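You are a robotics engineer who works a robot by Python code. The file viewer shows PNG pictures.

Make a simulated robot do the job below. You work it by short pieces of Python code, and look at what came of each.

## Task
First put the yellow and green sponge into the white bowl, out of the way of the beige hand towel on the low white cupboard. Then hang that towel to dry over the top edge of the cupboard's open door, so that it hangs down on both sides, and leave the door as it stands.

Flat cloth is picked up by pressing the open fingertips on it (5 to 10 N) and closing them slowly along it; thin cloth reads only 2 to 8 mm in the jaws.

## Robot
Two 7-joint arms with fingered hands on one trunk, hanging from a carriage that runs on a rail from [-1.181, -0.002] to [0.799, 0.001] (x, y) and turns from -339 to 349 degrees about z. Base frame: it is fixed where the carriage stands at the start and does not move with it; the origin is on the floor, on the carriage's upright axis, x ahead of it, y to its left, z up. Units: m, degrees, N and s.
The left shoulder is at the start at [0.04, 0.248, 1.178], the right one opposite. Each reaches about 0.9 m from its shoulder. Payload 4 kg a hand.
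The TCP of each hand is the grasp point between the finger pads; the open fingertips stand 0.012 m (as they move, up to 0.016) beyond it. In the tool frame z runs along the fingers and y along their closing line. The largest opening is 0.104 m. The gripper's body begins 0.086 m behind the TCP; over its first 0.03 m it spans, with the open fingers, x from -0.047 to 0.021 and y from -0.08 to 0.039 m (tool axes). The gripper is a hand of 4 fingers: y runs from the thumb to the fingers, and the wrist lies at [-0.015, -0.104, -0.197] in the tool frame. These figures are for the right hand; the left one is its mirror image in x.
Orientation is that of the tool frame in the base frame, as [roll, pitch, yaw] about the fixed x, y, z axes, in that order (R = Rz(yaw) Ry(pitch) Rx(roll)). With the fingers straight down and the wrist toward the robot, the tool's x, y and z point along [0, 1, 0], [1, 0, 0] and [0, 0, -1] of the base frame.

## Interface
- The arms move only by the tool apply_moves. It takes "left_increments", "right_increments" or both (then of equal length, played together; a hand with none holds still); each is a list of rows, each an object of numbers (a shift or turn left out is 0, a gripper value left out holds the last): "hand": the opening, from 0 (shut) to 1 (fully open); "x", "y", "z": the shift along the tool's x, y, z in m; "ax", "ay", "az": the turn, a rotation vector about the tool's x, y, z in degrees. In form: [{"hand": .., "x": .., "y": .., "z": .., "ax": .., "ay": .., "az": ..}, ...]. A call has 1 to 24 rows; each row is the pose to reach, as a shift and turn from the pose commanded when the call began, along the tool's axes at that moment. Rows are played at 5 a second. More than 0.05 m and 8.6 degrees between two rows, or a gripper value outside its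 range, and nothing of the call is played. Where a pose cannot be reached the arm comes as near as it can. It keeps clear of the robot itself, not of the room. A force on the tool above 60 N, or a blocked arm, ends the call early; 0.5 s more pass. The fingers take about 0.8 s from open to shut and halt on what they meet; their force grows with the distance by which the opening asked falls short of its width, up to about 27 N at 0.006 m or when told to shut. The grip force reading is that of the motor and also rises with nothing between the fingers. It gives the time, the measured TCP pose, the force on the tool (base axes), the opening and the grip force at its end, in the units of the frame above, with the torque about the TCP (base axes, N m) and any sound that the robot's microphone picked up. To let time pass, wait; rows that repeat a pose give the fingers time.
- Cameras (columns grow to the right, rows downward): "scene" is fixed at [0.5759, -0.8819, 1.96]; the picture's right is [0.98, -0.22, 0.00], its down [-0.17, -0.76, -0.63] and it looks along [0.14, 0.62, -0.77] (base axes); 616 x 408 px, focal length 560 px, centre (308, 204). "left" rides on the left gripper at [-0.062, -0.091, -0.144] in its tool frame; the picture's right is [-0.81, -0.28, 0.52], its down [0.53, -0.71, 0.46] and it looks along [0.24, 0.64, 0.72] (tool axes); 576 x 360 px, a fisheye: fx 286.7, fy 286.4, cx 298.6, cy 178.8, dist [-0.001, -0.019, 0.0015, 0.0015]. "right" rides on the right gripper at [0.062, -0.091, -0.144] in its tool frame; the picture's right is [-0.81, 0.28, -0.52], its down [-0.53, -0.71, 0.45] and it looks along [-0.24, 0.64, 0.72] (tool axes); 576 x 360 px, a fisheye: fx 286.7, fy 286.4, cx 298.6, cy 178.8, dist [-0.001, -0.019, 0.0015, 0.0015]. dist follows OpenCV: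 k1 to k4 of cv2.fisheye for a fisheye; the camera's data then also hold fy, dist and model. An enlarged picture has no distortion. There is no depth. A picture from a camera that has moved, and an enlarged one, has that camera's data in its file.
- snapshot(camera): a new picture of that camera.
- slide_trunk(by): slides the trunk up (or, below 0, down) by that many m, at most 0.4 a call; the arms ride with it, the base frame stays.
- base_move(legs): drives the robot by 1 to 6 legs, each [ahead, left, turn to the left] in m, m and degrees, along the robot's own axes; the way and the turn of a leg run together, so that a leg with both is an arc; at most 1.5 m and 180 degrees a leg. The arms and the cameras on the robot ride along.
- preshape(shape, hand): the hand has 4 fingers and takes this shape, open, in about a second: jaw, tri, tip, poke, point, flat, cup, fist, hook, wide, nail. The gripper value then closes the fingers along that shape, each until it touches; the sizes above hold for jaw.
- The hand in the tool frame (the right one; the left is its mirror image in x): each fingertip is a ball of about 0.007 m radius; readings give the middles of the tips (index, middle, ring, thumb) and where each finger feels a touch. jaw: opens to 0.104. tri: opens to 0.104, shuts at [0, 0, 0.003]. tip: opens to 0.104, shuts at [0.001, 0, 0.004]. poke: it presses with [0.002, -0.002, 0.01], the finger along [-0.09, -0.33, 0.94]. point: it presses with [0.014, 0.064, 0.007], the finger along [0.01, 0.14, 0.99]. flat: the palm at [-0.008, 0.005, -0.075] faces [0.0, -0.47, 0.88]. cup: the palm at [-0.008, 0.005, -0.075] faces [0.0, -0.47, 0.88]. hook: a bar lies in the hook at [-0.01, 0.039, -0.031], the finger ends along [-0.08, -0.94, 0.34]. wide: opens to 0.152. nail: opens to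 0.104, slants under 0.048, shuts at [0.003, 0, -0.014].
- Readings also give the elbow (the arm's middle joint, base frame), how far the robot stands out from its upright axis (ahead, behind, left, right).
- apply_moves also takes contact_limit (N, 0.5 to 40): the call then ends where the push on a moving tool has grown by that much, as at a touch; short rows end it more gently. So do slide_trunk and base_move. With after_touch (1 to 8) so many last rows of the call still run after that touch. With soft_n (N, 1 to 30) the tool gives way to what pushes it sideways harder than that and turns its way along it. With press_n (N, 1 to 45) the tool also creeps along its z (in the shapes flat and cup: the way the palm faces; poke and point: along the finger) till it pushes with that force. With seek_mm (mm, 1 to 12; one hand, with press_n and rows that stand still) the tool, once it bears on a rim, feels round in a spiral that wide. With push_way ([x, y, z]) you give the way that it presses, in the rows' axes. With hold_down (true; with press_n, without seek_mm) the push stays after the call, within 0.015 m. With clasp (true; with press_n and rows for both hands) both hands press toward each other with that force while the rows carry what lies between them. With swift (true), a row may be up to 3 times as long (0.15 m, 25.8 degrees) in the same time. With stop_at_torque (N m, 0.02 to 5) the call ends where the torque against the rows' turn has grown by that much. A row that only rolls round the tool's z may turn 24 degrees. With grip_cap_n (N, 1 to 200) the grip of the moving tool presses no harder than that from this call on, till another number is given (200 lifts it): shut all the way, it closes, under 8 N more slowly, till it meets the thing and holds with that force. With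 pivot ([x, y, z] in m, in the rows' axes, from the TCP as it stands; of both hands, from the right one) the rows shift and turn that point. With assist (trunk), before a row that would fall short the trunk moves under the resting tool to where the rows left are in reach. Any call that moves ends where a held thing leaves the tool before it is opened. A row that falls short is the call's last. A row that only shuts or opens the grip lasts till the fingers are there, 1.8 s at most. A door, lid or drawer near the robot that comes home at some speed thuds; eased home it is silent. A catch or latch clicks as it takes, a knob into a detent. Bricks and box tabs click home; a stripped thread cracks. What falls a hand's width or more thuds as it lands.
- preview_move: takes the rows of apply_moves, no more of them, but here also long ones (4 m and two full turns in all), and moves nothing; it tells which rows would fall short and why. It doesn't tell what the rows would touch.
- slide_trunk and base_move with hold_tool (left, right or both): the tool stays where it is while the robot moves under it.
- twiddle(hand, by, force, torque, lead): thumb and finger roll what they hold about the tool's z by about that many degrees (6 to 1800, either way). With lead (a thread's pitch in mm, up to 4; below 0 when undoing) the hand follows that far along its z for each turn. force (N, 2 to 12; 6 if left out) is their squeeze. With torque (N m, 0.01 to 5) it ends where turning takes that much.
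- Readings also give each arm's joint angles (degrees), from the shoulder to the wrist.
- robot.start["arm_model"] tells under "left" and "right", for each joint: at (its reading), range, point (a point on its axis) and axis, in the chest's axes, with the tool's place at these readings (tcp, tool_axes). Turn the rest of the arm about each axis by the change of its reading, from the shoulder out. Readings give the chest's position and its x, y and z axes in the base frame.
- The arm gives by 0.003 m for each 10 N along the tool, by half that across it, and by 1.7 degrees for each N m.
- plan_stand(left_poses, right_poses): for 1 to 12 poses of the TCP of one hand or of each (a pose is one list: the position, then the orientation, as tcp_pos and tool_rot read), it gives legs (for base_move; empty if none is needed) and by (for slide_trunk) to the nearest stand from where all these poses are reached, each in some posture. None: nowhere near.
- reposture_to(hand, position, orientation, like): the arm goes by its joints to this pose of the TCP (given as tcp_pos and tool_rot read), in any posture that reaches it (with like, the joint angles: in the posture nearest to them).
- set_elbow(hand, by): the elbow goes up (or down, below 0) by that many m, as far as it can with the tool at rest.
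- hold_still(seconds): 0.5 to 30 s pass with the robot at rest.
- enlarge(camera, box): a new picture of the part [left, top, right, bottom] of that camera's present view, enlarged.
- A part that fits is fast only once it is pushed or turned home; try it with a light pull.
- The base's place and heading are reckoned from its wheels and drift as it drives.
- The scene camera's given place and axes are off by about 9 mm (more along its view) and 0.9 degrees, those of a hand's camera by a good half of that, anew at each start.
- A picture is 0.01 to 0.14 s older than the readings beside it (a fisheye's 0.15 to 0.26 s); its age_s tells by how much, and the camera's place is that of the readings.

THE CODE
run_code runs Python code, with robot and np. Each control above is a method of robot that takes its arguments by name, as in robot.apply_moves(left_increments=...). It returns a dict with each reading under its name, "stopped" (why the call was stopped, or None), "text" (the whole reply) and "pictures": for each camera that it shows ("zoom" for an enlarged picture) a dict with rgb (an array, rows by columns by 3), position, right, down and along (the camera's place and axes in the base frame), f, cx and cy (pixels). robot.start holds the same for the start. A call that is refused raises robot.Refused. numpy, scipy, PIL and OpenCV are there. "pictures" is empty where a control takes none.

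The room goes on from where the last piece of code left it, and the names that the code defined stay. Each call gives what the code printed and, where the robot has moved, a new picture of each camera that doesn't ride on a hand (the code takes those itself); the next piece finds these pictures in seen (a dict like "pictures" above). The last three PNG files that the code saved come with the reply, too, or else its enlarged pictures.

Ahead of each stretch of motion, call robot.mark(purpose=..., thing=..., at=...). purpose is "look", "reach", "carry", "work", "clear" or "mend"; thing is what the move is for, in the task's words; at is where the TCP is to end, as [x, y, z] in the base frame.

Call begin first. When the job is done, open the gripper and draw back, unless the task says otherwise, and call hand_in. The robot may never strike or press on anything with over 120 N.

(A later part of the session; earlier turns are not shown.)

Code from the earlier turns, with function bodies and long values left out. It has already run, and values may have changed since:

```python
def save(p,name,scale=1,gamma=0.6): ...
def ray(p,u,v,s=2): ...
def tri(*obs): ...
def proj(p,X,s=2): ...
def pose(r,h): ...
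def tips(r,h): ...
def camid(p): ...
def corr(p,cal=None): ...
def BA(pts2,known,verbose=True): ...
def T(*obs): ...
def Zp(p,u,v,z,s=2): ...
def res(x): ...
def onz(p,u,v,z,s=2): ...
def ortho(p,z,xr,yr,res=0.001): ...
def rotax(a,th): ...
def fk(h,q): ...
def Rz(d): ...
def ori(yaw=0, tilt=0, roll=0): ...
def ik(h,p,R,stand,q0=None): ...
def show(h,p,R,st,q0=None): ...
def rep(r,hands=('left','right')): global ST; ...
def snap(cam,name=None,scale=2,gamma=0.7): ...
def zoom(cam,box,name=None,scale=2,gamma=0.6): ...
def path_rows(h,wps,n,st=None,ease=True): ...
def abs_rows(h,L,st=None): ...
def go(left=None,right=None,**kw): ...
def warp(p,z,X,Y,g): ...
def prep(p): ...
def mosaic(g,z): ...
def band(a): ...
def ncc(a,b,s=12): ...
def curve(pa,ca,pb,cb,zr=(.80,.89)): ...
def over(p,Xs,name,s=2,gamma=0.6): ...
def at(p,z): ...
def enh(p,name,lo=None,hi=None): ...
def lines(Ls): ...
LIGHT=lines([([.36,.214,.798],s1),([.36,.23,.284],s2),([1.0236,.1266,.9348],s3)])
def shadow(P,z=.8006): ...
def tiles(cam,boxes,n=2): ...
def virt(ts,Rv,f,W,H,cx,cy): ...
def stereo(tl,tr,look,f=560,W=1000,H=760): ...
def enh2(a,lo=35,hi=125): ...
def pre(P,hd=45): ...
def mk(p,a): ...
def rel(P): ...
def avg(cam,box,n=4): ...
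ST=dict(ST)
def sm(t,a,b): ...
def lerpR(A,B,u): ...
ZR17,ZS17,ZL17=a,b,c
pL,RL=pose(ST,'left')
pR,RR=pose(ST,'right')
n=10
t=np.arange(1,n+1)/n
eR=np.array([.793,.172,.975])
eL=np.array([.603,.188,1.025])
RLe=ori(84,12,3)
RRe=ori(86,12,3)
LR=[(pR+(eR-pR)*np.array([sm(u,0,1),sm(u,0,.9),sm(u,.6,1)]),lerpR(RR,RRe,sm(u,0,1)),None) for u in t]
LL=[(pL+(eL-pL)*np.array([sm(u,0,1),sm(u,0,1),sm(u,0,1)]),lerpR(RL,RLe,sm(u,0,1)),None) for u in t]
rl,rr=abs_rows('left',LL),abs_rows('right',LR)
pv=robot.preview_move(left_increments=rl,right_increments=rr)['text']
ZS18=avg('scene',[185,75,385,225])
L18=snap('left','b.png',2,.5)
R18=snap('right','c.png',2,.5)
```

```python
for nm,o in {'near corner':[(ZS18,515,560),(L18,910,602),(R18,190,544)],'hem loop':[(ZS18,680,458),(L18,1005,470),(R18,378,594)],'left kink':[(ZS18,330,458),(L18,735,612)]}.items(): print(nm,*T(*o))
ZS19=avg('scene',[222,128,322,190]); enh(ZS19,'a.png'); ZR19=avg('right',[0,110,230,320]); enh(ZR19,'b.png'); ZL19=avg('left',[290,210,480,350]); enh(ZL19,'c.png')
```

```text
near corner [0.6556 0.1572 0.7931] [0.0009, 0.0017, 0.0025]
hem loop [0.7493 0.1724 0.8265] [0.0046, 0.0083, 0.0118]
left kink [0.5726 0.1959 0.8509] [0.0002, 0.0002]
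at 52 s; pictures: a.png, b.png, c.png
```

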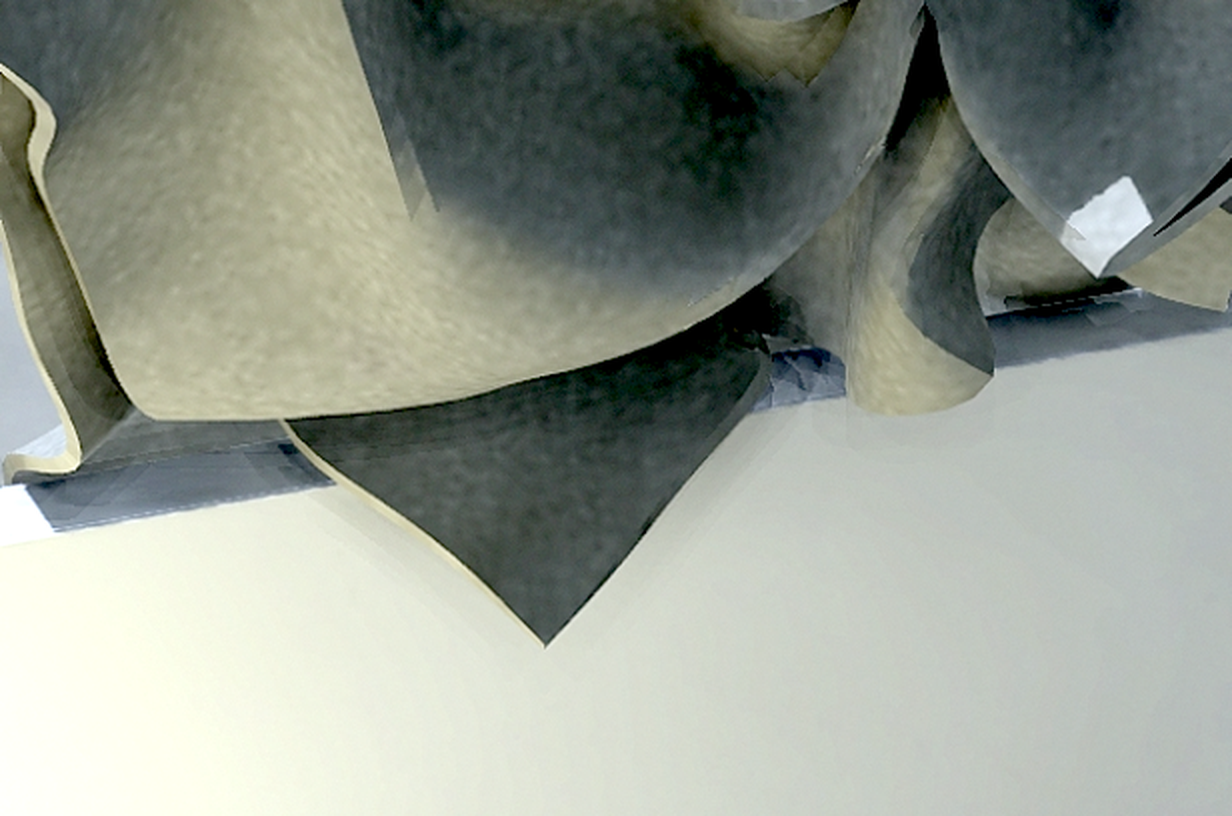

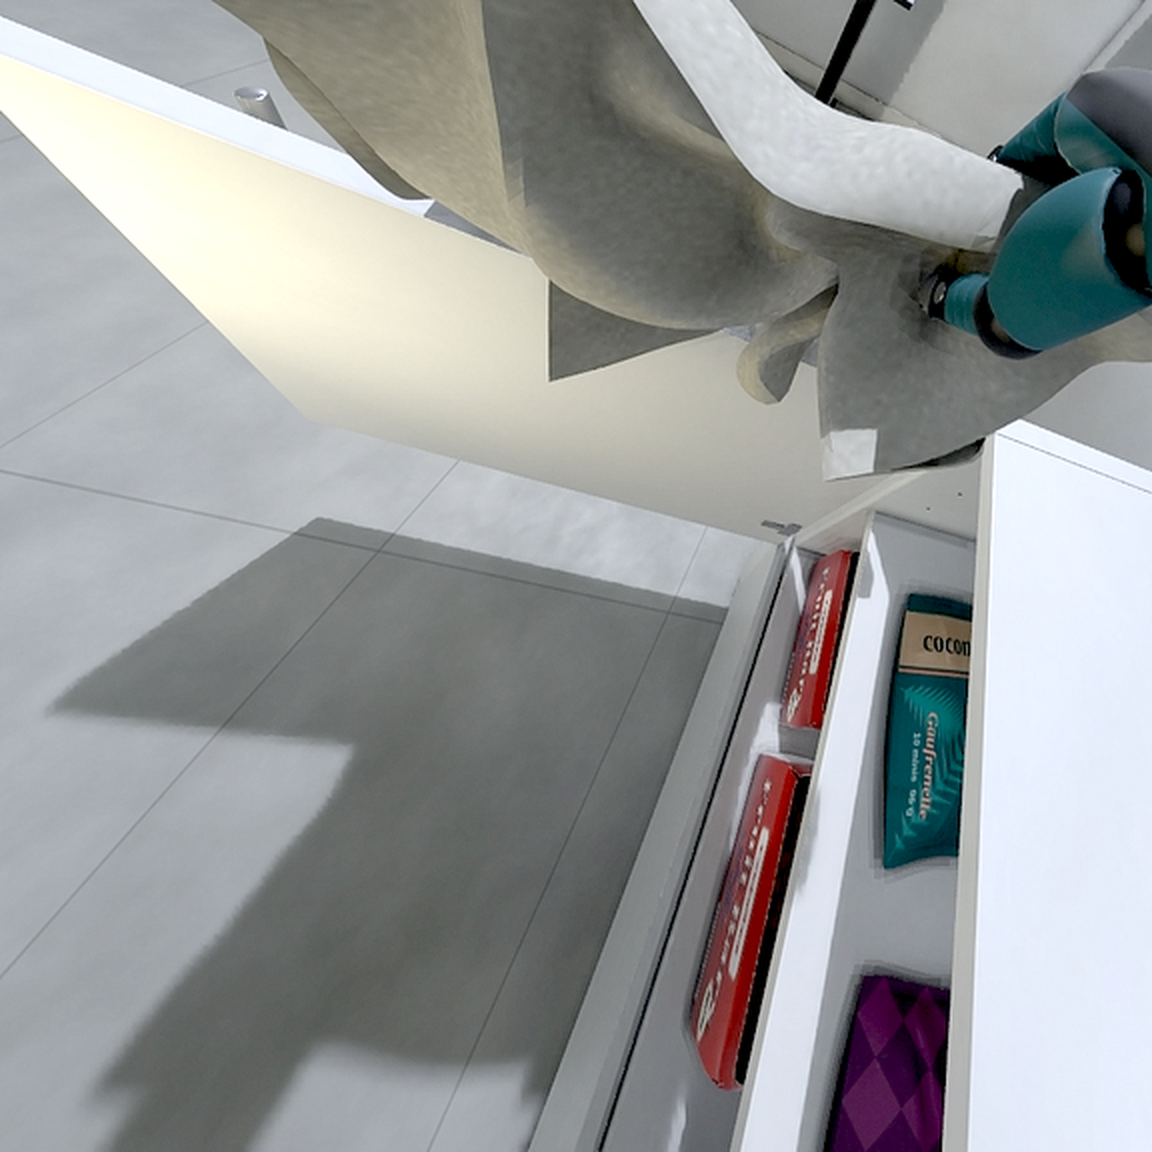

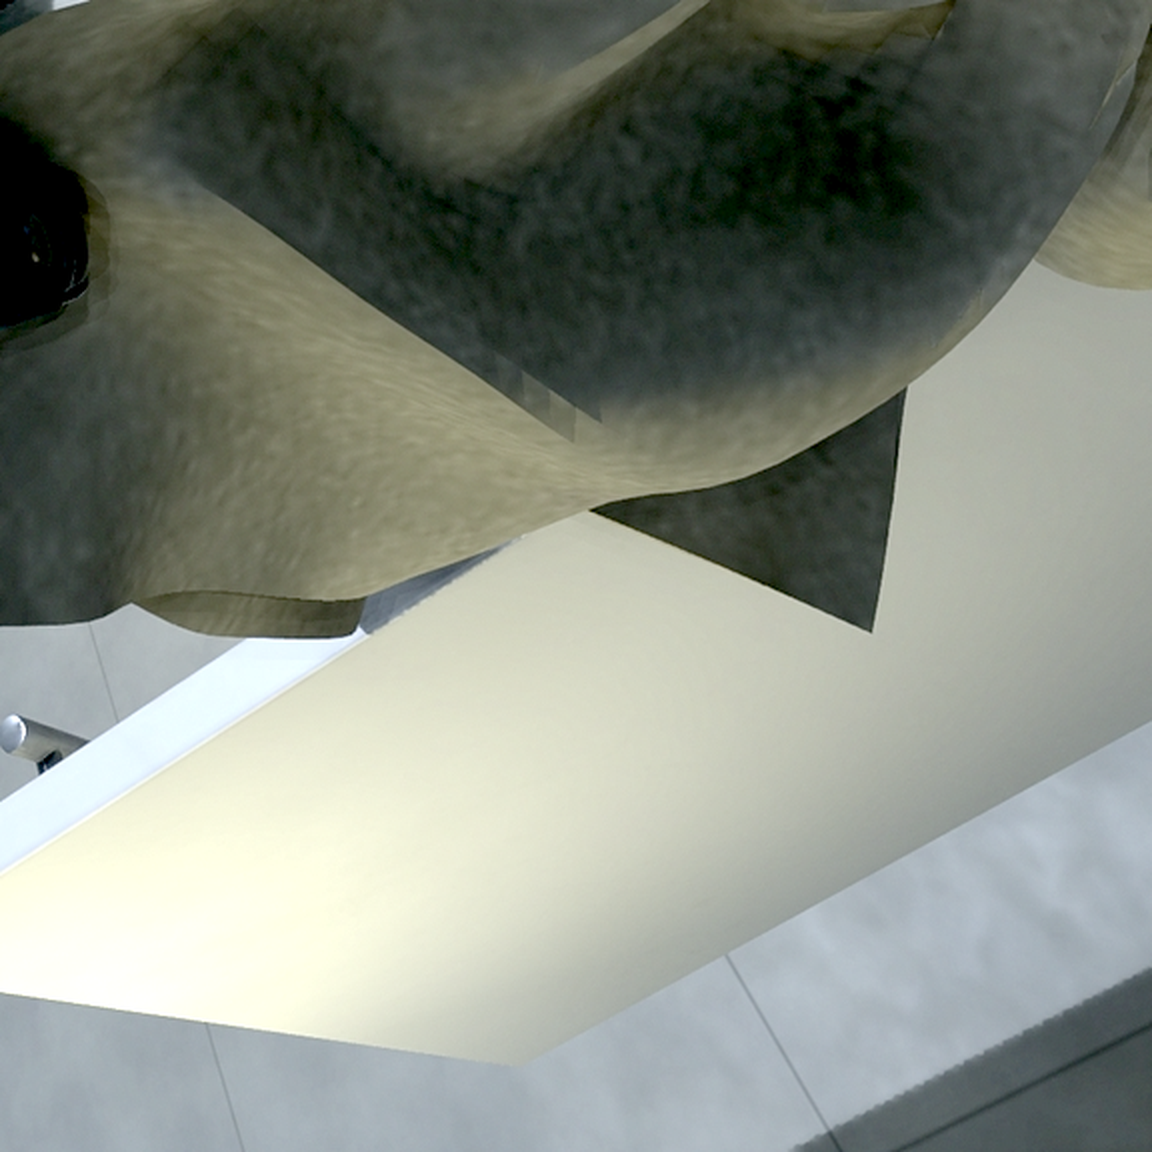

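```python
print('far heel',*T((ZS19,72,466),(ZL19,354,635),(ZR19,405,198)), *T((ZS19,72,466),(ZL19,354,635)))
print('far left edge'); curve(ZS19,[(2,235),(20,310),(45,380),(68,440)],ZL19,[(135,603),(190,628),(250,637),(300,637),(354,635)],zr=(.78,1.0))
print('near bulge'); curve(ZS19,[(150,418),(300,418),(450,395),(600,358),(700,315)],ZL19,[(355,598),(450,565),(590,510),(720,484),(830,430),(900,388),(980,320)],zr=(.78,1.0))
print('corner edges'); curve(ZS19,[(470,570),(400,520),(335,478),(290,425)],ZL19,[(872,632),(780,592),(690,553),(590,510),(500,470)],zr=(.75,.9))
print('door top', [Zp(ZS19,*uv,.798).round(3) for uv in[(10,482),(55,530),(770,350),(760,410)]])
a=avg('scene',[212,145,262,178]); enh(a,'a.png'); b=avg('scene',[275,125,345,172]); enh(b,'b.png')
```

```text
far heel [0.5583 0.1998 0.8309] [0.001, 0.0004, 0.0013] [0.5582 0.1993 0.8326] [0.0003, 0.0003]
far left edge
    (2, 235) [0.5534 0.1818 0.924 ] 0.3
    (20, 310) [0.5539 0.184  0.899 ] 0.1
    (45, 380) [0.5561 0.1896 0.871 ] 0.1
    (68, 440) [0.5583 0.1956 0.845 ] 0.3
near bulge
    (150, 418) [0.577 0.198 0.845] 0.4
    (300, 418) [0.6096 0.193  0.842 ] 0.2
    (450, 395) [0.6423 0.1767 0.858 ] 0.6
    (600, 358) [0.6751 0.1655 0.873 ] 0.3
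    (700, 315) [0.6974 0.1625 0.884 ] 0.9
corner edges
    (470, 570) [0.6414 0.1746 0.803 ] 0.2
    (400, 520) [0.6283 0.1935 0.803 ] 0.2
    (335, 478) [0.6159 0.2122 0.8005] 0.4
    (290, 425) [0.608  0.2211 0.811 ] 0.1
door top [array([0.543, 0.231, 0.798]), array([0.551, 0.214, 0.798]), array([0.721, 0.231, 0.798]), array([0.715, 0.213, 0.798])]
at 52 s; pictures: a.png, b.png
```

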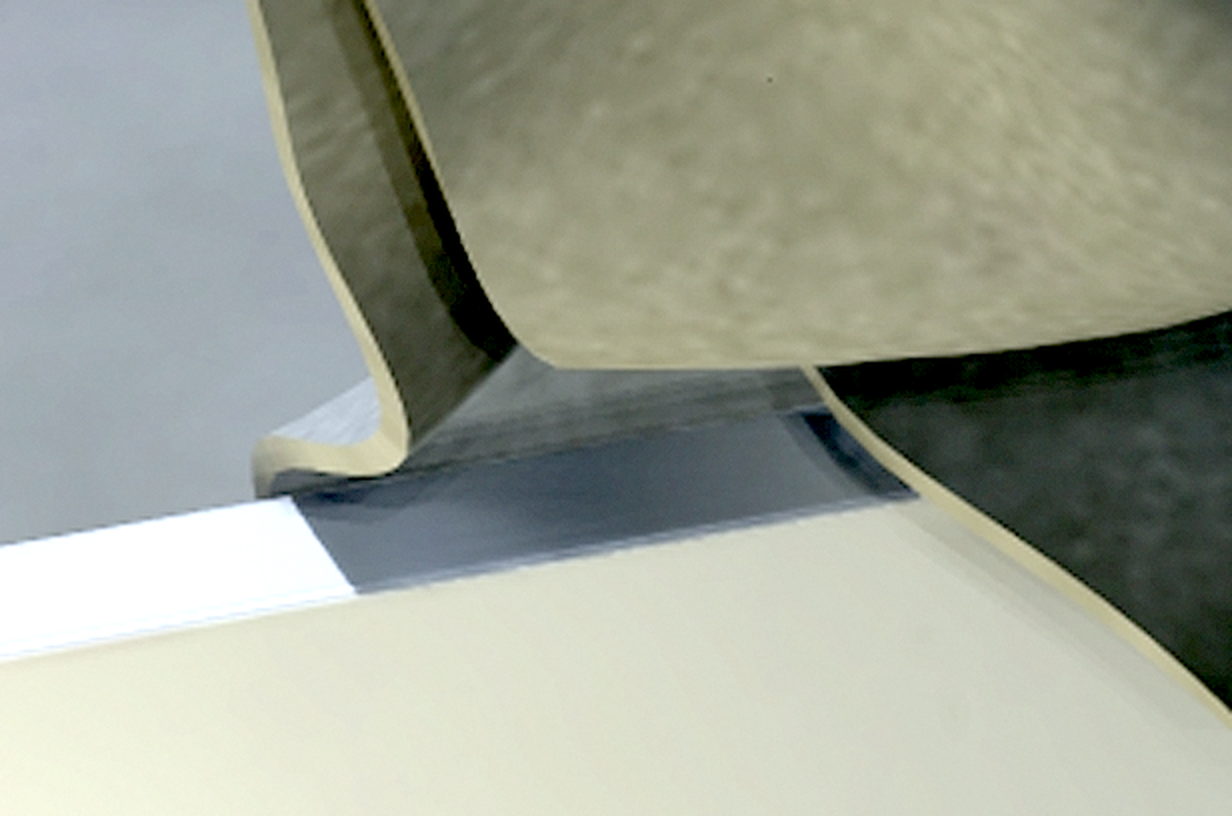

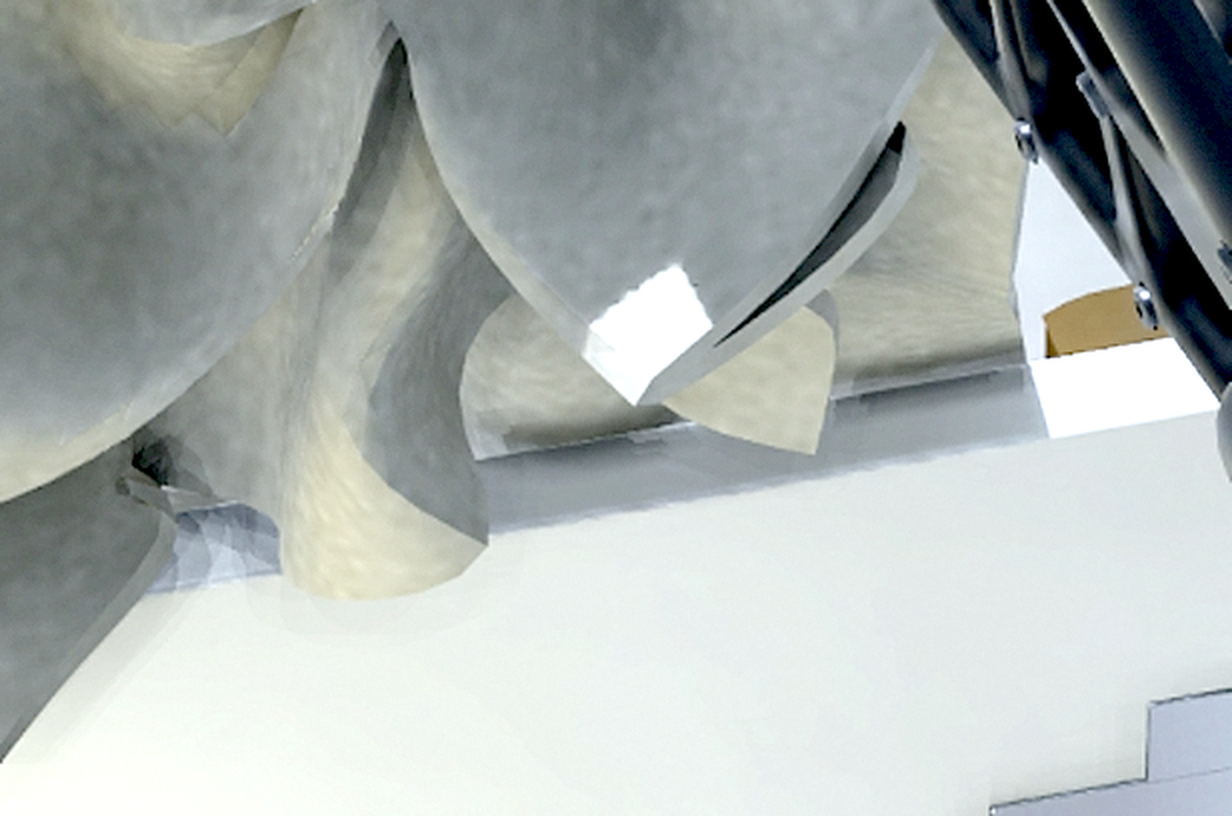

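```python
pL,RL=pose(ST,'left'); pR,RR=pose(ST,'right')
n=13; t=np.arange(1,n+1)/n
eR=np.array([.797,.213,.915]); eL=np.array([.597,.236,.935])
RLe=ori(84,12,0); RRe=ori(86,12,0)
LR=[(pR+(eR-pR)*np.array([sm(u,0,1),sm(u,0,.4),sm(u,.3,1)]),lerpR(RR,RRe,sm(u,0,1)),None) for u in t]
LL=[(pL+(eL-pL)*np.array([sm(u,.3,1),sm(u,0,.4),sm(u,.3,1)]),lerpR(RL,RLe,sm(u,0,1)),None) for u in t]
print([round(float(np.linalg.norm(a[0]-b[0])),3) for a,b in zip(LL,LR)])
rl,rr=abs_rows('left',LL),abs_rows('right',LR)
pv=robot.preview_move(left_increments=rl,right_increments=rr)['text']; print(pv)
if 'every row is in reach' in pv:
    robot.mark(purpose='carry',thing='beige hand towel',at=list(map(float,eR)))
    r=go(left=rl,right=rr)
```

```text
[0.196, 0.196, 0.197, 0.197, 0.198, 0.198, 0.199, 0.199, 0.2, 0.201, 0.202, 0.202, 0.202]
every row is in reach
left fingertips at the last pose, as now bent (base frame): [[0.602, 0.245, 0.933], [0.586, 0.245, 0.933], [0.569, 0.243, 0.935], [0.595, 0.227, 0.932]]
right fingertips at the last pose, as now bent (base frame): [[0.792, 0.229, 0.914], [0.81, 0.225, 0.913], [0.826, 0.218, 0.915], [0.792, 0.207, 0.911]]
t 54.8 stopped None base [0.4864, 0.0019, 44.9] chest [0.4842, -0.0, 1.5573]
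  left [0.5966, 0.2339, 0.9348] [167.9, 0.1, 173.9] F [-1.0, -0.2, -0.8] gap 0.0055 grip 20.2 q [-13.0, 13.9, -61.3, 90.8, -52.6, -87.9, 111.6] el [0.2599, 0.1995, 1.242]
  right [0.7969, 0.2129, 0.9135] [168.4, -0.3, 175.7] F [0.0, 0.4, -1.5] gap 0.0092 grip 19.7 q [-2.1, 28.6, -48.5, 87.5, 10.1, -16.6, 10.8] el [0.7904, -0.2375, 1.2621]
at 55 s; pictures: scene
```

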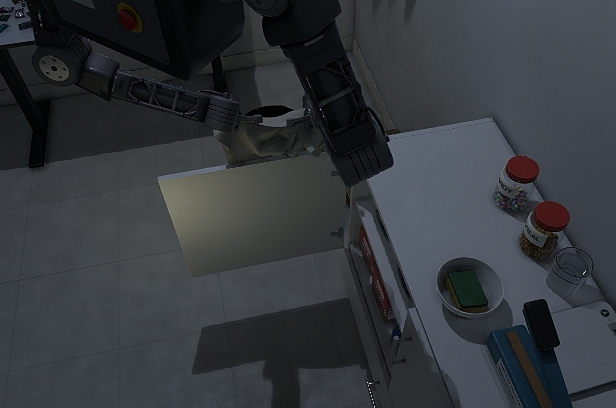

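```python
ZS20=avg('scene',[195,85,375,205]); enh(ZS20,'a.png'); L20=snap('left','b.png',2,.5); R20=snap('right','c.png',2,.5)
```

```text
at 56 s; pictures: a.png, b.png, c.png
```

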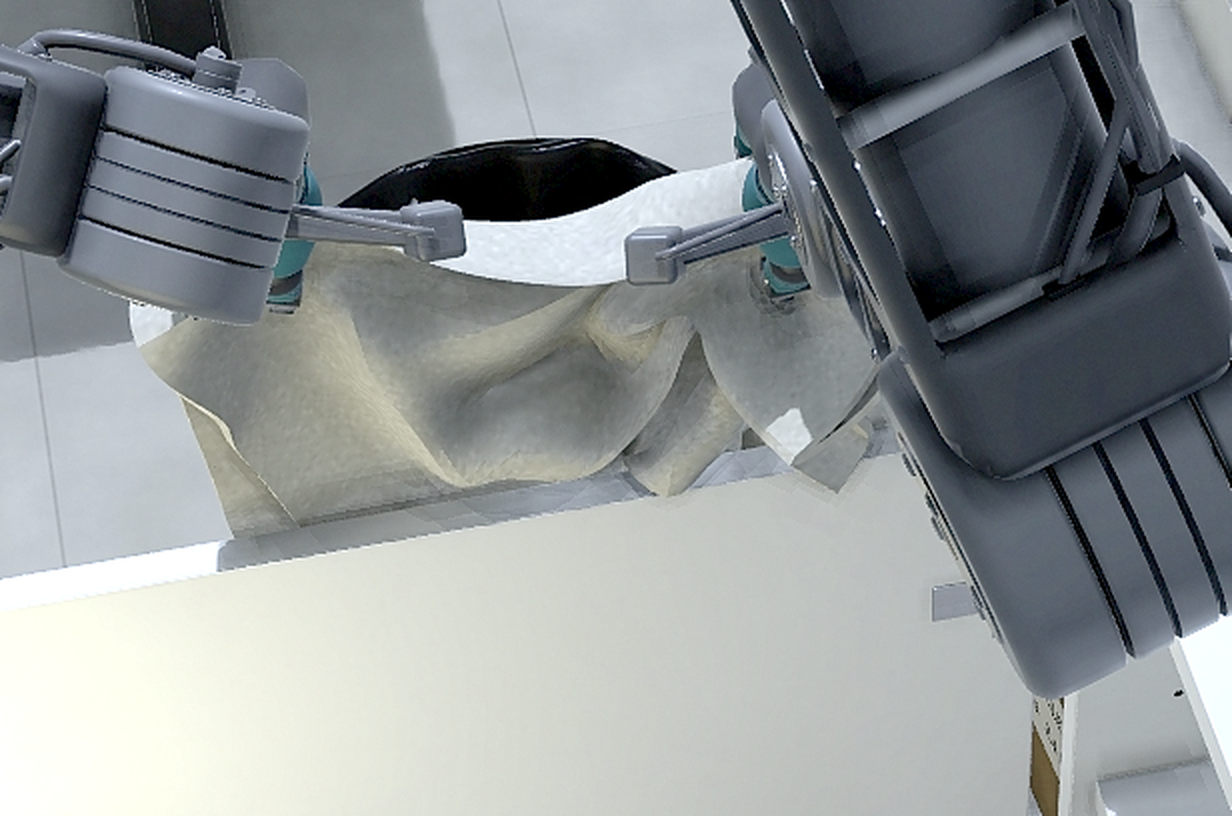

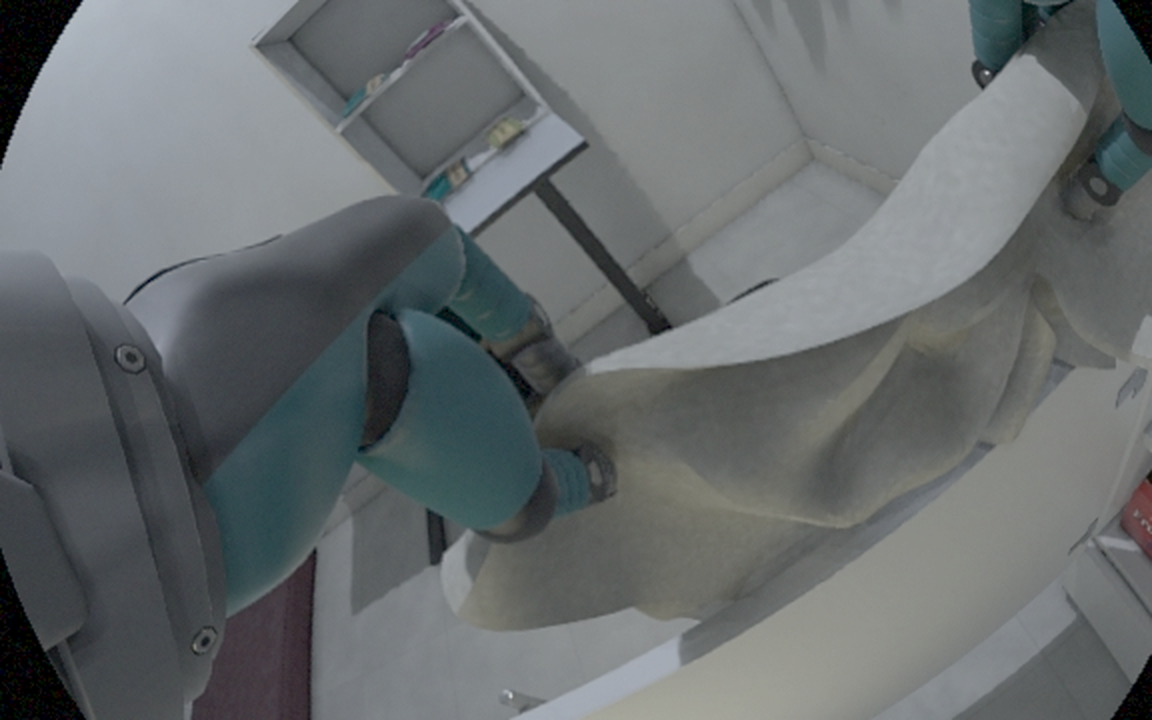

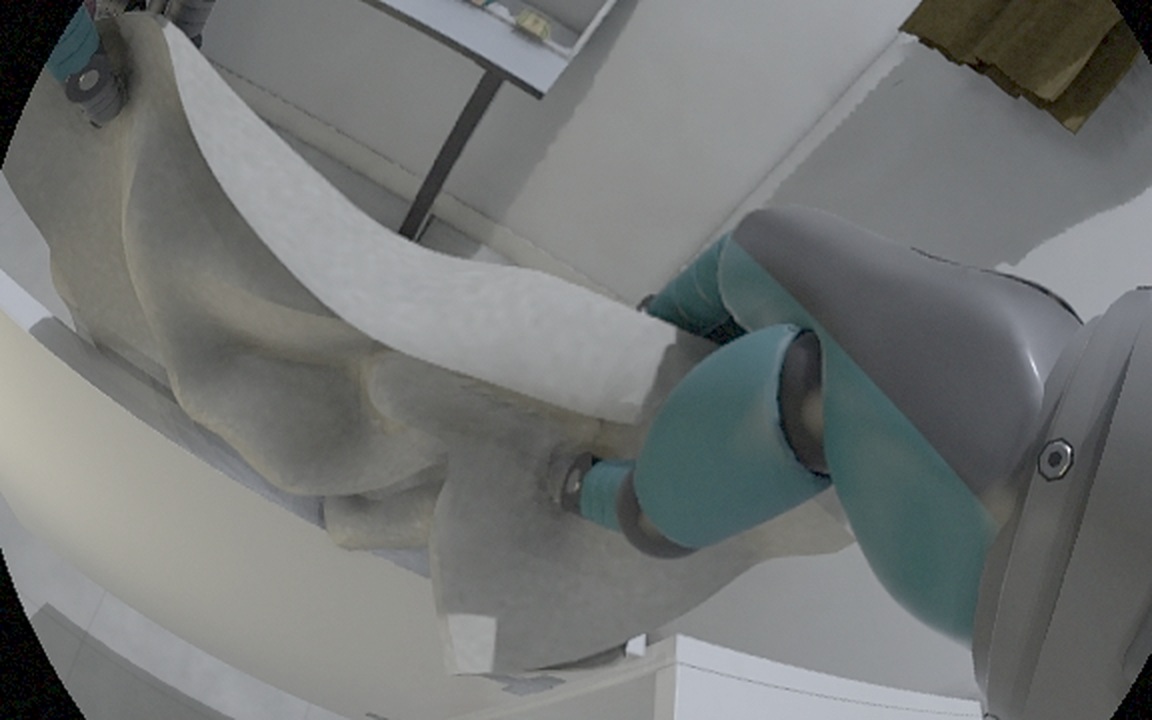

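```python
pL,RL=pose(ST,'left'); pR,RR=pose(ST,'right')
n=14; t=np.arange(1,n+1)/n
eL=np.array([.607,.260,1.095]); eR=np.array([.772,.150,1.128])
RLe=ori(62,12,0); RRe=ori(62,12,0)
LR=[(pR+(eR-pR)*np.array([sm(u,0.1,.9),sm(u,.45,1),sm(u,0,.7)]),lerpR(RR,RRe,sm(u,0.2,1)),None) for u in t]
LL=[(pL+(eL-pL)*np.array([sm(u,0,.8),sm(u,.2,1),sm(u,0,.7)]),lerpR(RL,RLe,sm(u,0.2,1)),None) for u in t]
print([round(float(np.linalg.norm(a[0]-b[0])),3) for a,b in zip(LL,LR)])
rl,rr=abs_rows('left',LL),abs_rows('right',LR)
pv=robot.preview_move(left_increments=rl,right_increments=rr)['text']; print(pv)
ZD=avg('scene',[145,160,205,200]); enh(ZD,'a.png')
```

```text
[0.202, 0.201, 0.198, 0.195, 0.191, 0.188, 0.185, 0.183, 0.183, 0.185, 0.189, 0.195, 0.199, 0.201]
every row is in reach
left fingertips at the last pose, as now bent (base frame): [[0.616, 0.268, 1.094], [0.601, 0.274, 1.093], [0.585, 0.279, 1.095], [0.603, 0.254, 1.093]]
right fingertips at the last pose, as now bent (base frame): [[0.774, 0.166, 1.128], [0.788, 0.155, 1.127], [0.801, 0.142, 1.129], [0.764, 0.146, 1.125]]
at 56 s; pictures: scene, a.png
```

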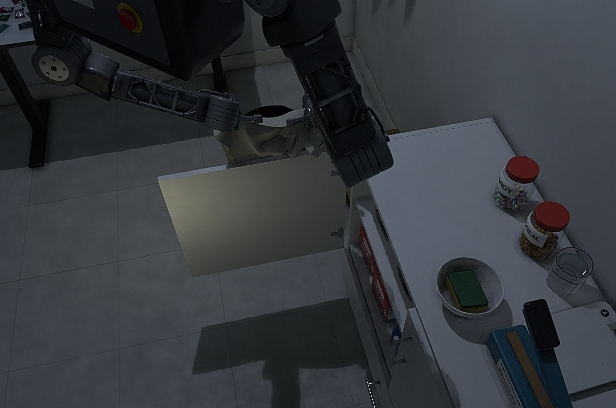

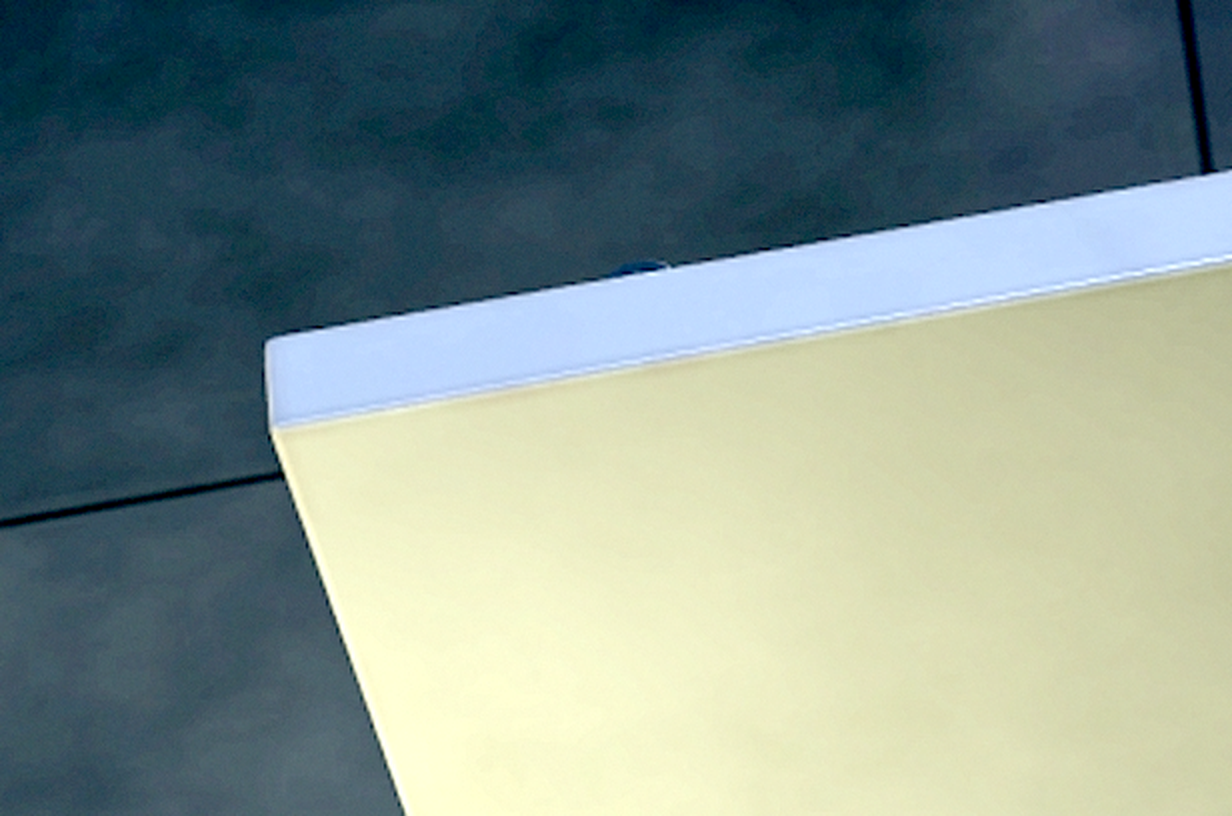

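```python
robot.mark(purpose='mend',thing='beige hand towel',at=list(map(float,eR)))
r=go(left=rl,right=rr)
```

```text
t 59.2 stopped None base [0.4864, 0.0019, 44.9] chest [0.4841, -0.0, 1.5573]
  left [0.606, 0.2597, 1.0951] [168.1, 0.0, 151.8] F [-0.1, -0.3, -0.8] gap 0.0055 grip 19.6 q [-12.0, 31.7, -63.1, 128.0, -46.0, -88.8, 83.1] el [0.201, 0.2754, 1.27]
  right [0.7719, 0.1464, 1.1274] [167.7, 0.0, 152.3] F [0.3, -0.4, -0.4] gap 0.0096 grip 20.0 q [-31.1, 29.0, -31.7, 136.8, -19.2, -51.5, 32.1] el [0.6953, -0.3396, 1.2945]
at 59 s; pictures: scene
```

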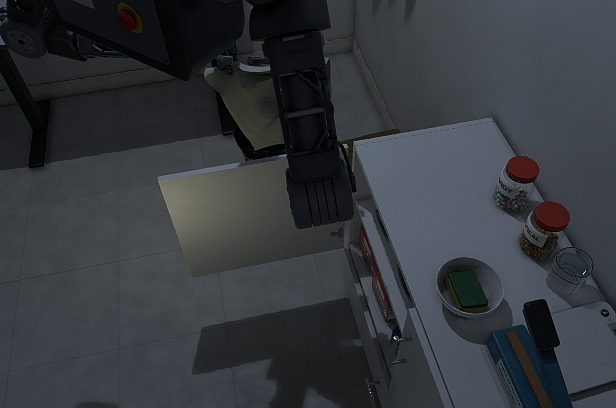

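```python
ZS21=avg('scene',[185,45,385,195]); enh(ZS21,'a.png'); ZL21=avg('left',[350,120,576,350]); enh(ZL21,'b.png'); ZR21=avg('right',[20,150,280,360]); enh(ZR21,'c.png')
```

```text
at 60 s; pictures: a.png, b.png, c.png
```

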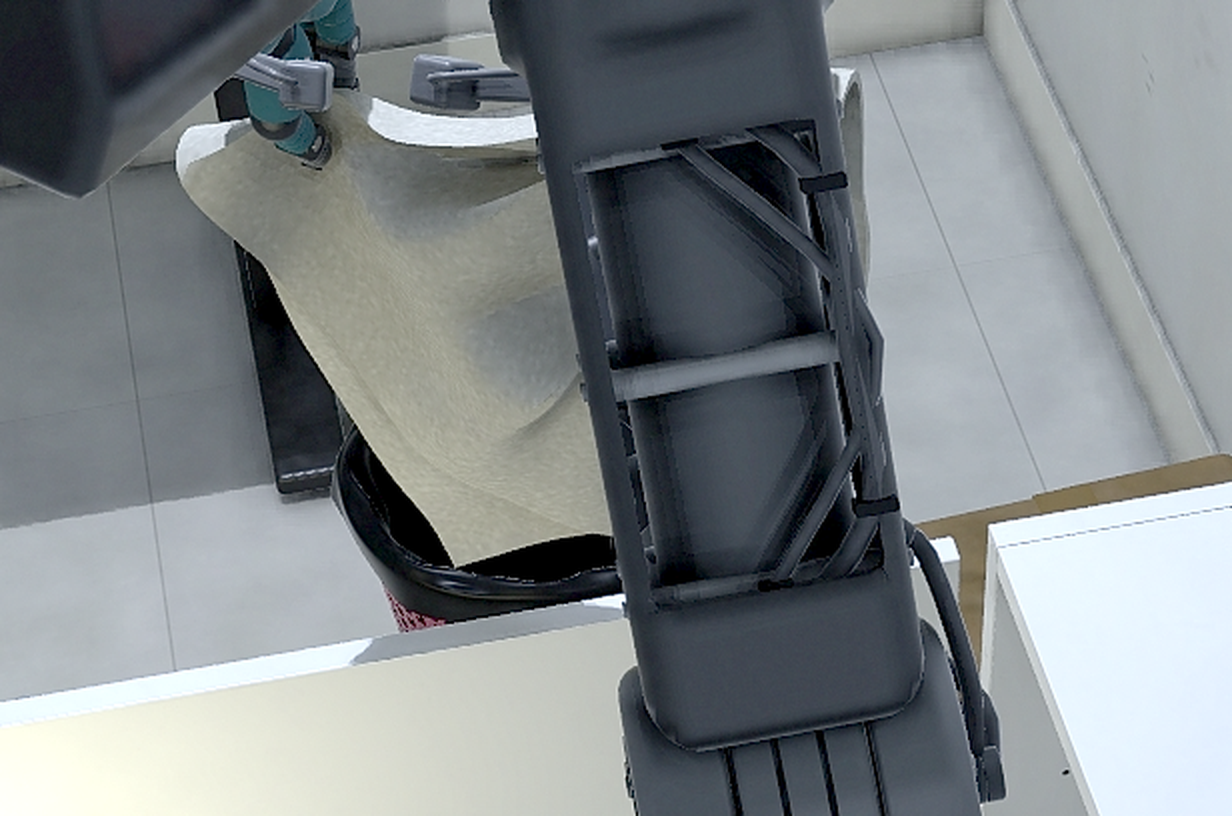

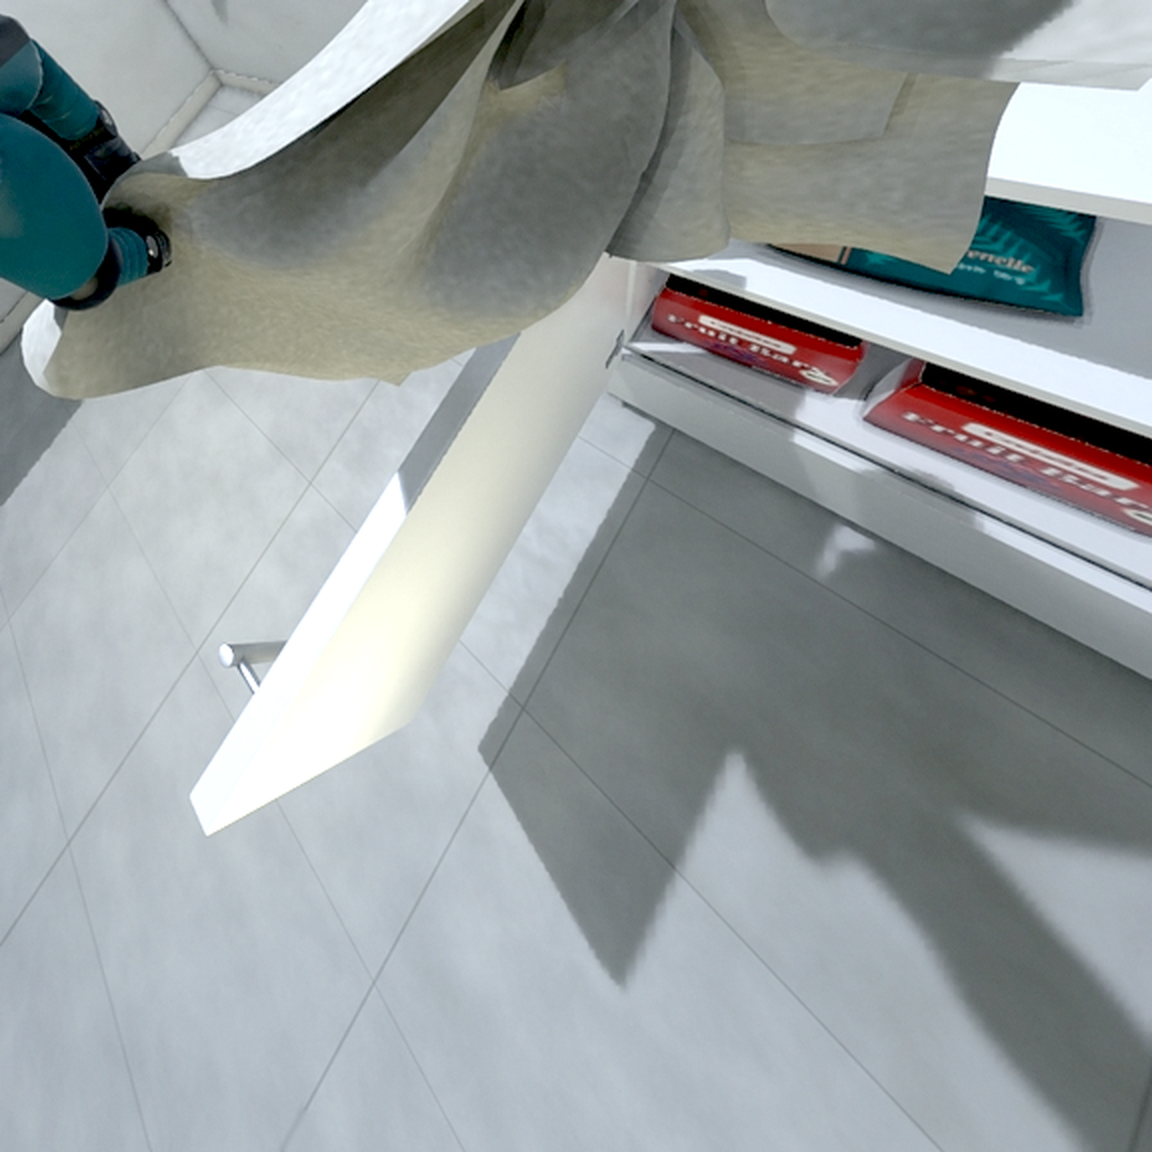

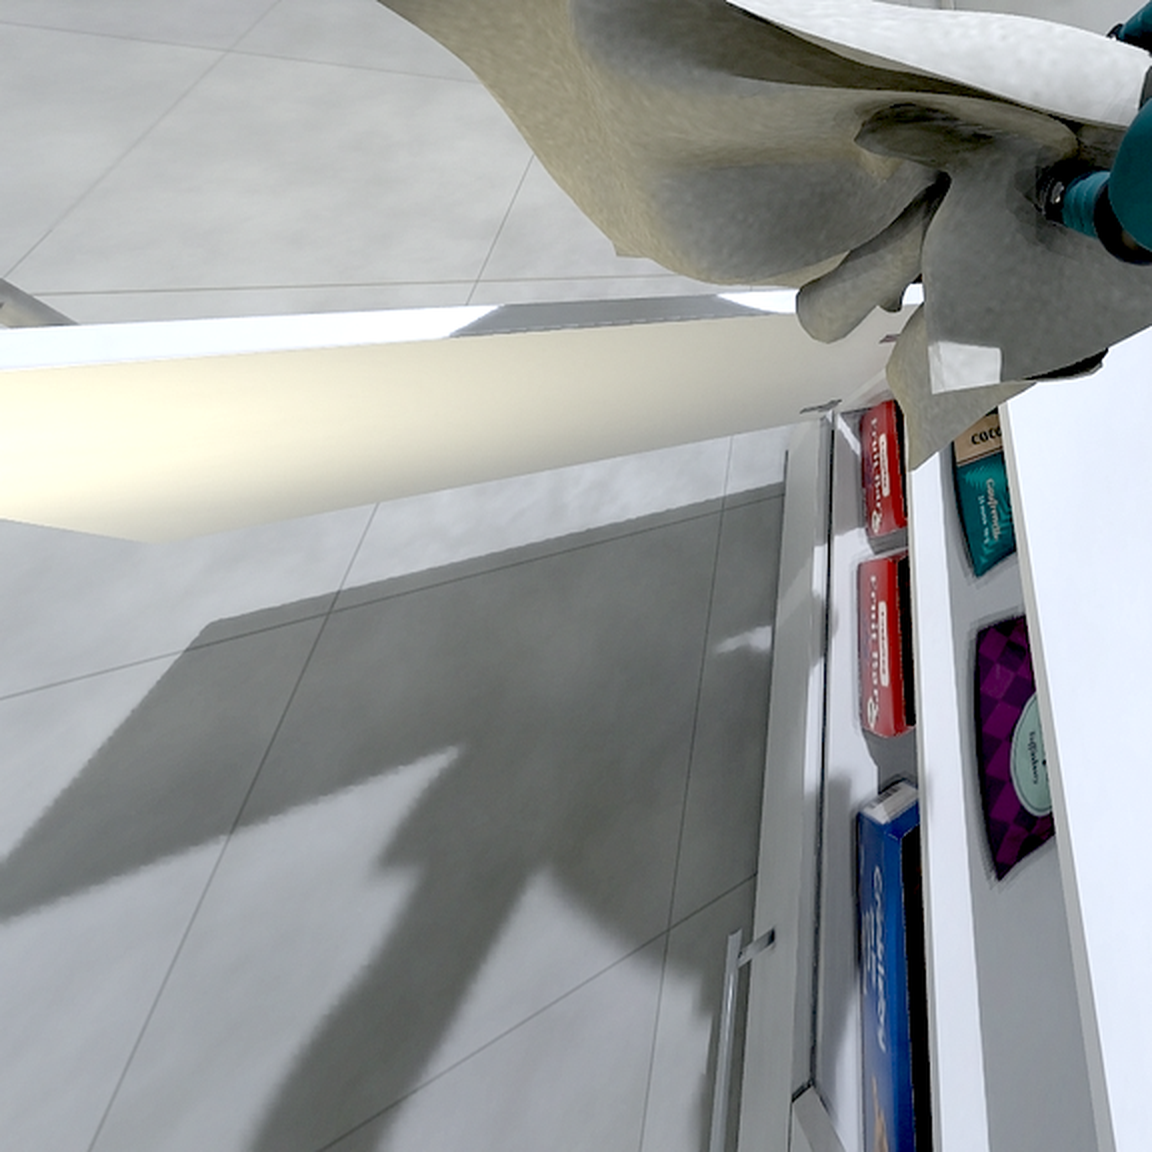

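```python
for nm,o in {'BL':[(ZS21,455,567),(ZL21,399,385),(ZR21,616,254)],'BR':[(ZL21,950,273),(ZR21,911,469)],'diamond':[(ZL21,884,135),(ZR21,930,400)],'hem loop':[(ZL21,690,260),(ZR21,820,342)]}.items(): print(nm,*T(*o))
for uv in[(475,320),(745,304)]:
    S=Zp(ZR21,*uv,.798); print(S.round(3),[(S+(LIGHT-S)*(z-.798)/(LIGHT[2]-.798)).round(3) for z in(.83,.86,.9,1.0,1.1)])
print('edge pt',[Zp(ZS21,608,535,z).round(3) for z in(.82,.84,.86,.88)])
for z in(.82,.84,.86,.88): P=Zp(ZS21,608,535,z); print(z,proj(corr(ZL21),P).round(),proj(corr(ZR21),P).round())
ZR22=avg('right',[100,215,250,335]); enh(ZR22,'a.png'); ZS22=avg('scene',[235,110,300,165]); enh(ZS22,'b.png'); ZL22=avg('left',[420,170,576,300]); enh(ZL22,'c.png')
```

```text
BL [0.6411 0.2512 0.8179] [0.0003, 0.0016, 0.0018]
BR [0.808  0.0884 0.8835] [0.0006, 0.0006]
diamond [0.7778 0.1138 0.9965] [0.0086, 0.0086]
hem loop [0.7359 0.1463 0.9596] [0.0017, 0.0017]
[0.585 0.219 0.798] [array([0.584, 0.228, 0.83 ]), array([0.583, 0.237, 0.86 ]), array([0.582, 0.248, 0.9  ]), array([0.58 , 0.278, 1.   ]), array([0.578, 0.307, 1.1  ])]
[0.721 0.218 0.798] [array([0.718, 0.228, 0.83 ]), array([0.715, 0.237, 0.86 ]), array([0.711, 0.248, 0.9  ]), array([0.702, 0.278, 1.   ]), array([0.693, 0.307, 1.1  ])]
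edge pt [array([0.723, 0.253, 0.82 ]), array([0.721, 0.233, 0.84 ]), array([0.718, 0.213, 0.86 ]), array([0.716, 0.194, 0.88 ])]
0.82 [458. 293.] [761. 247.]
0.84 [481. 299.] [759. 262.]
0.86 [508. 307.] [757. 280.]
0.88 [541. 315.] [755. 300.]
at 60 s; pictures: a.png, b.png, c.png
```

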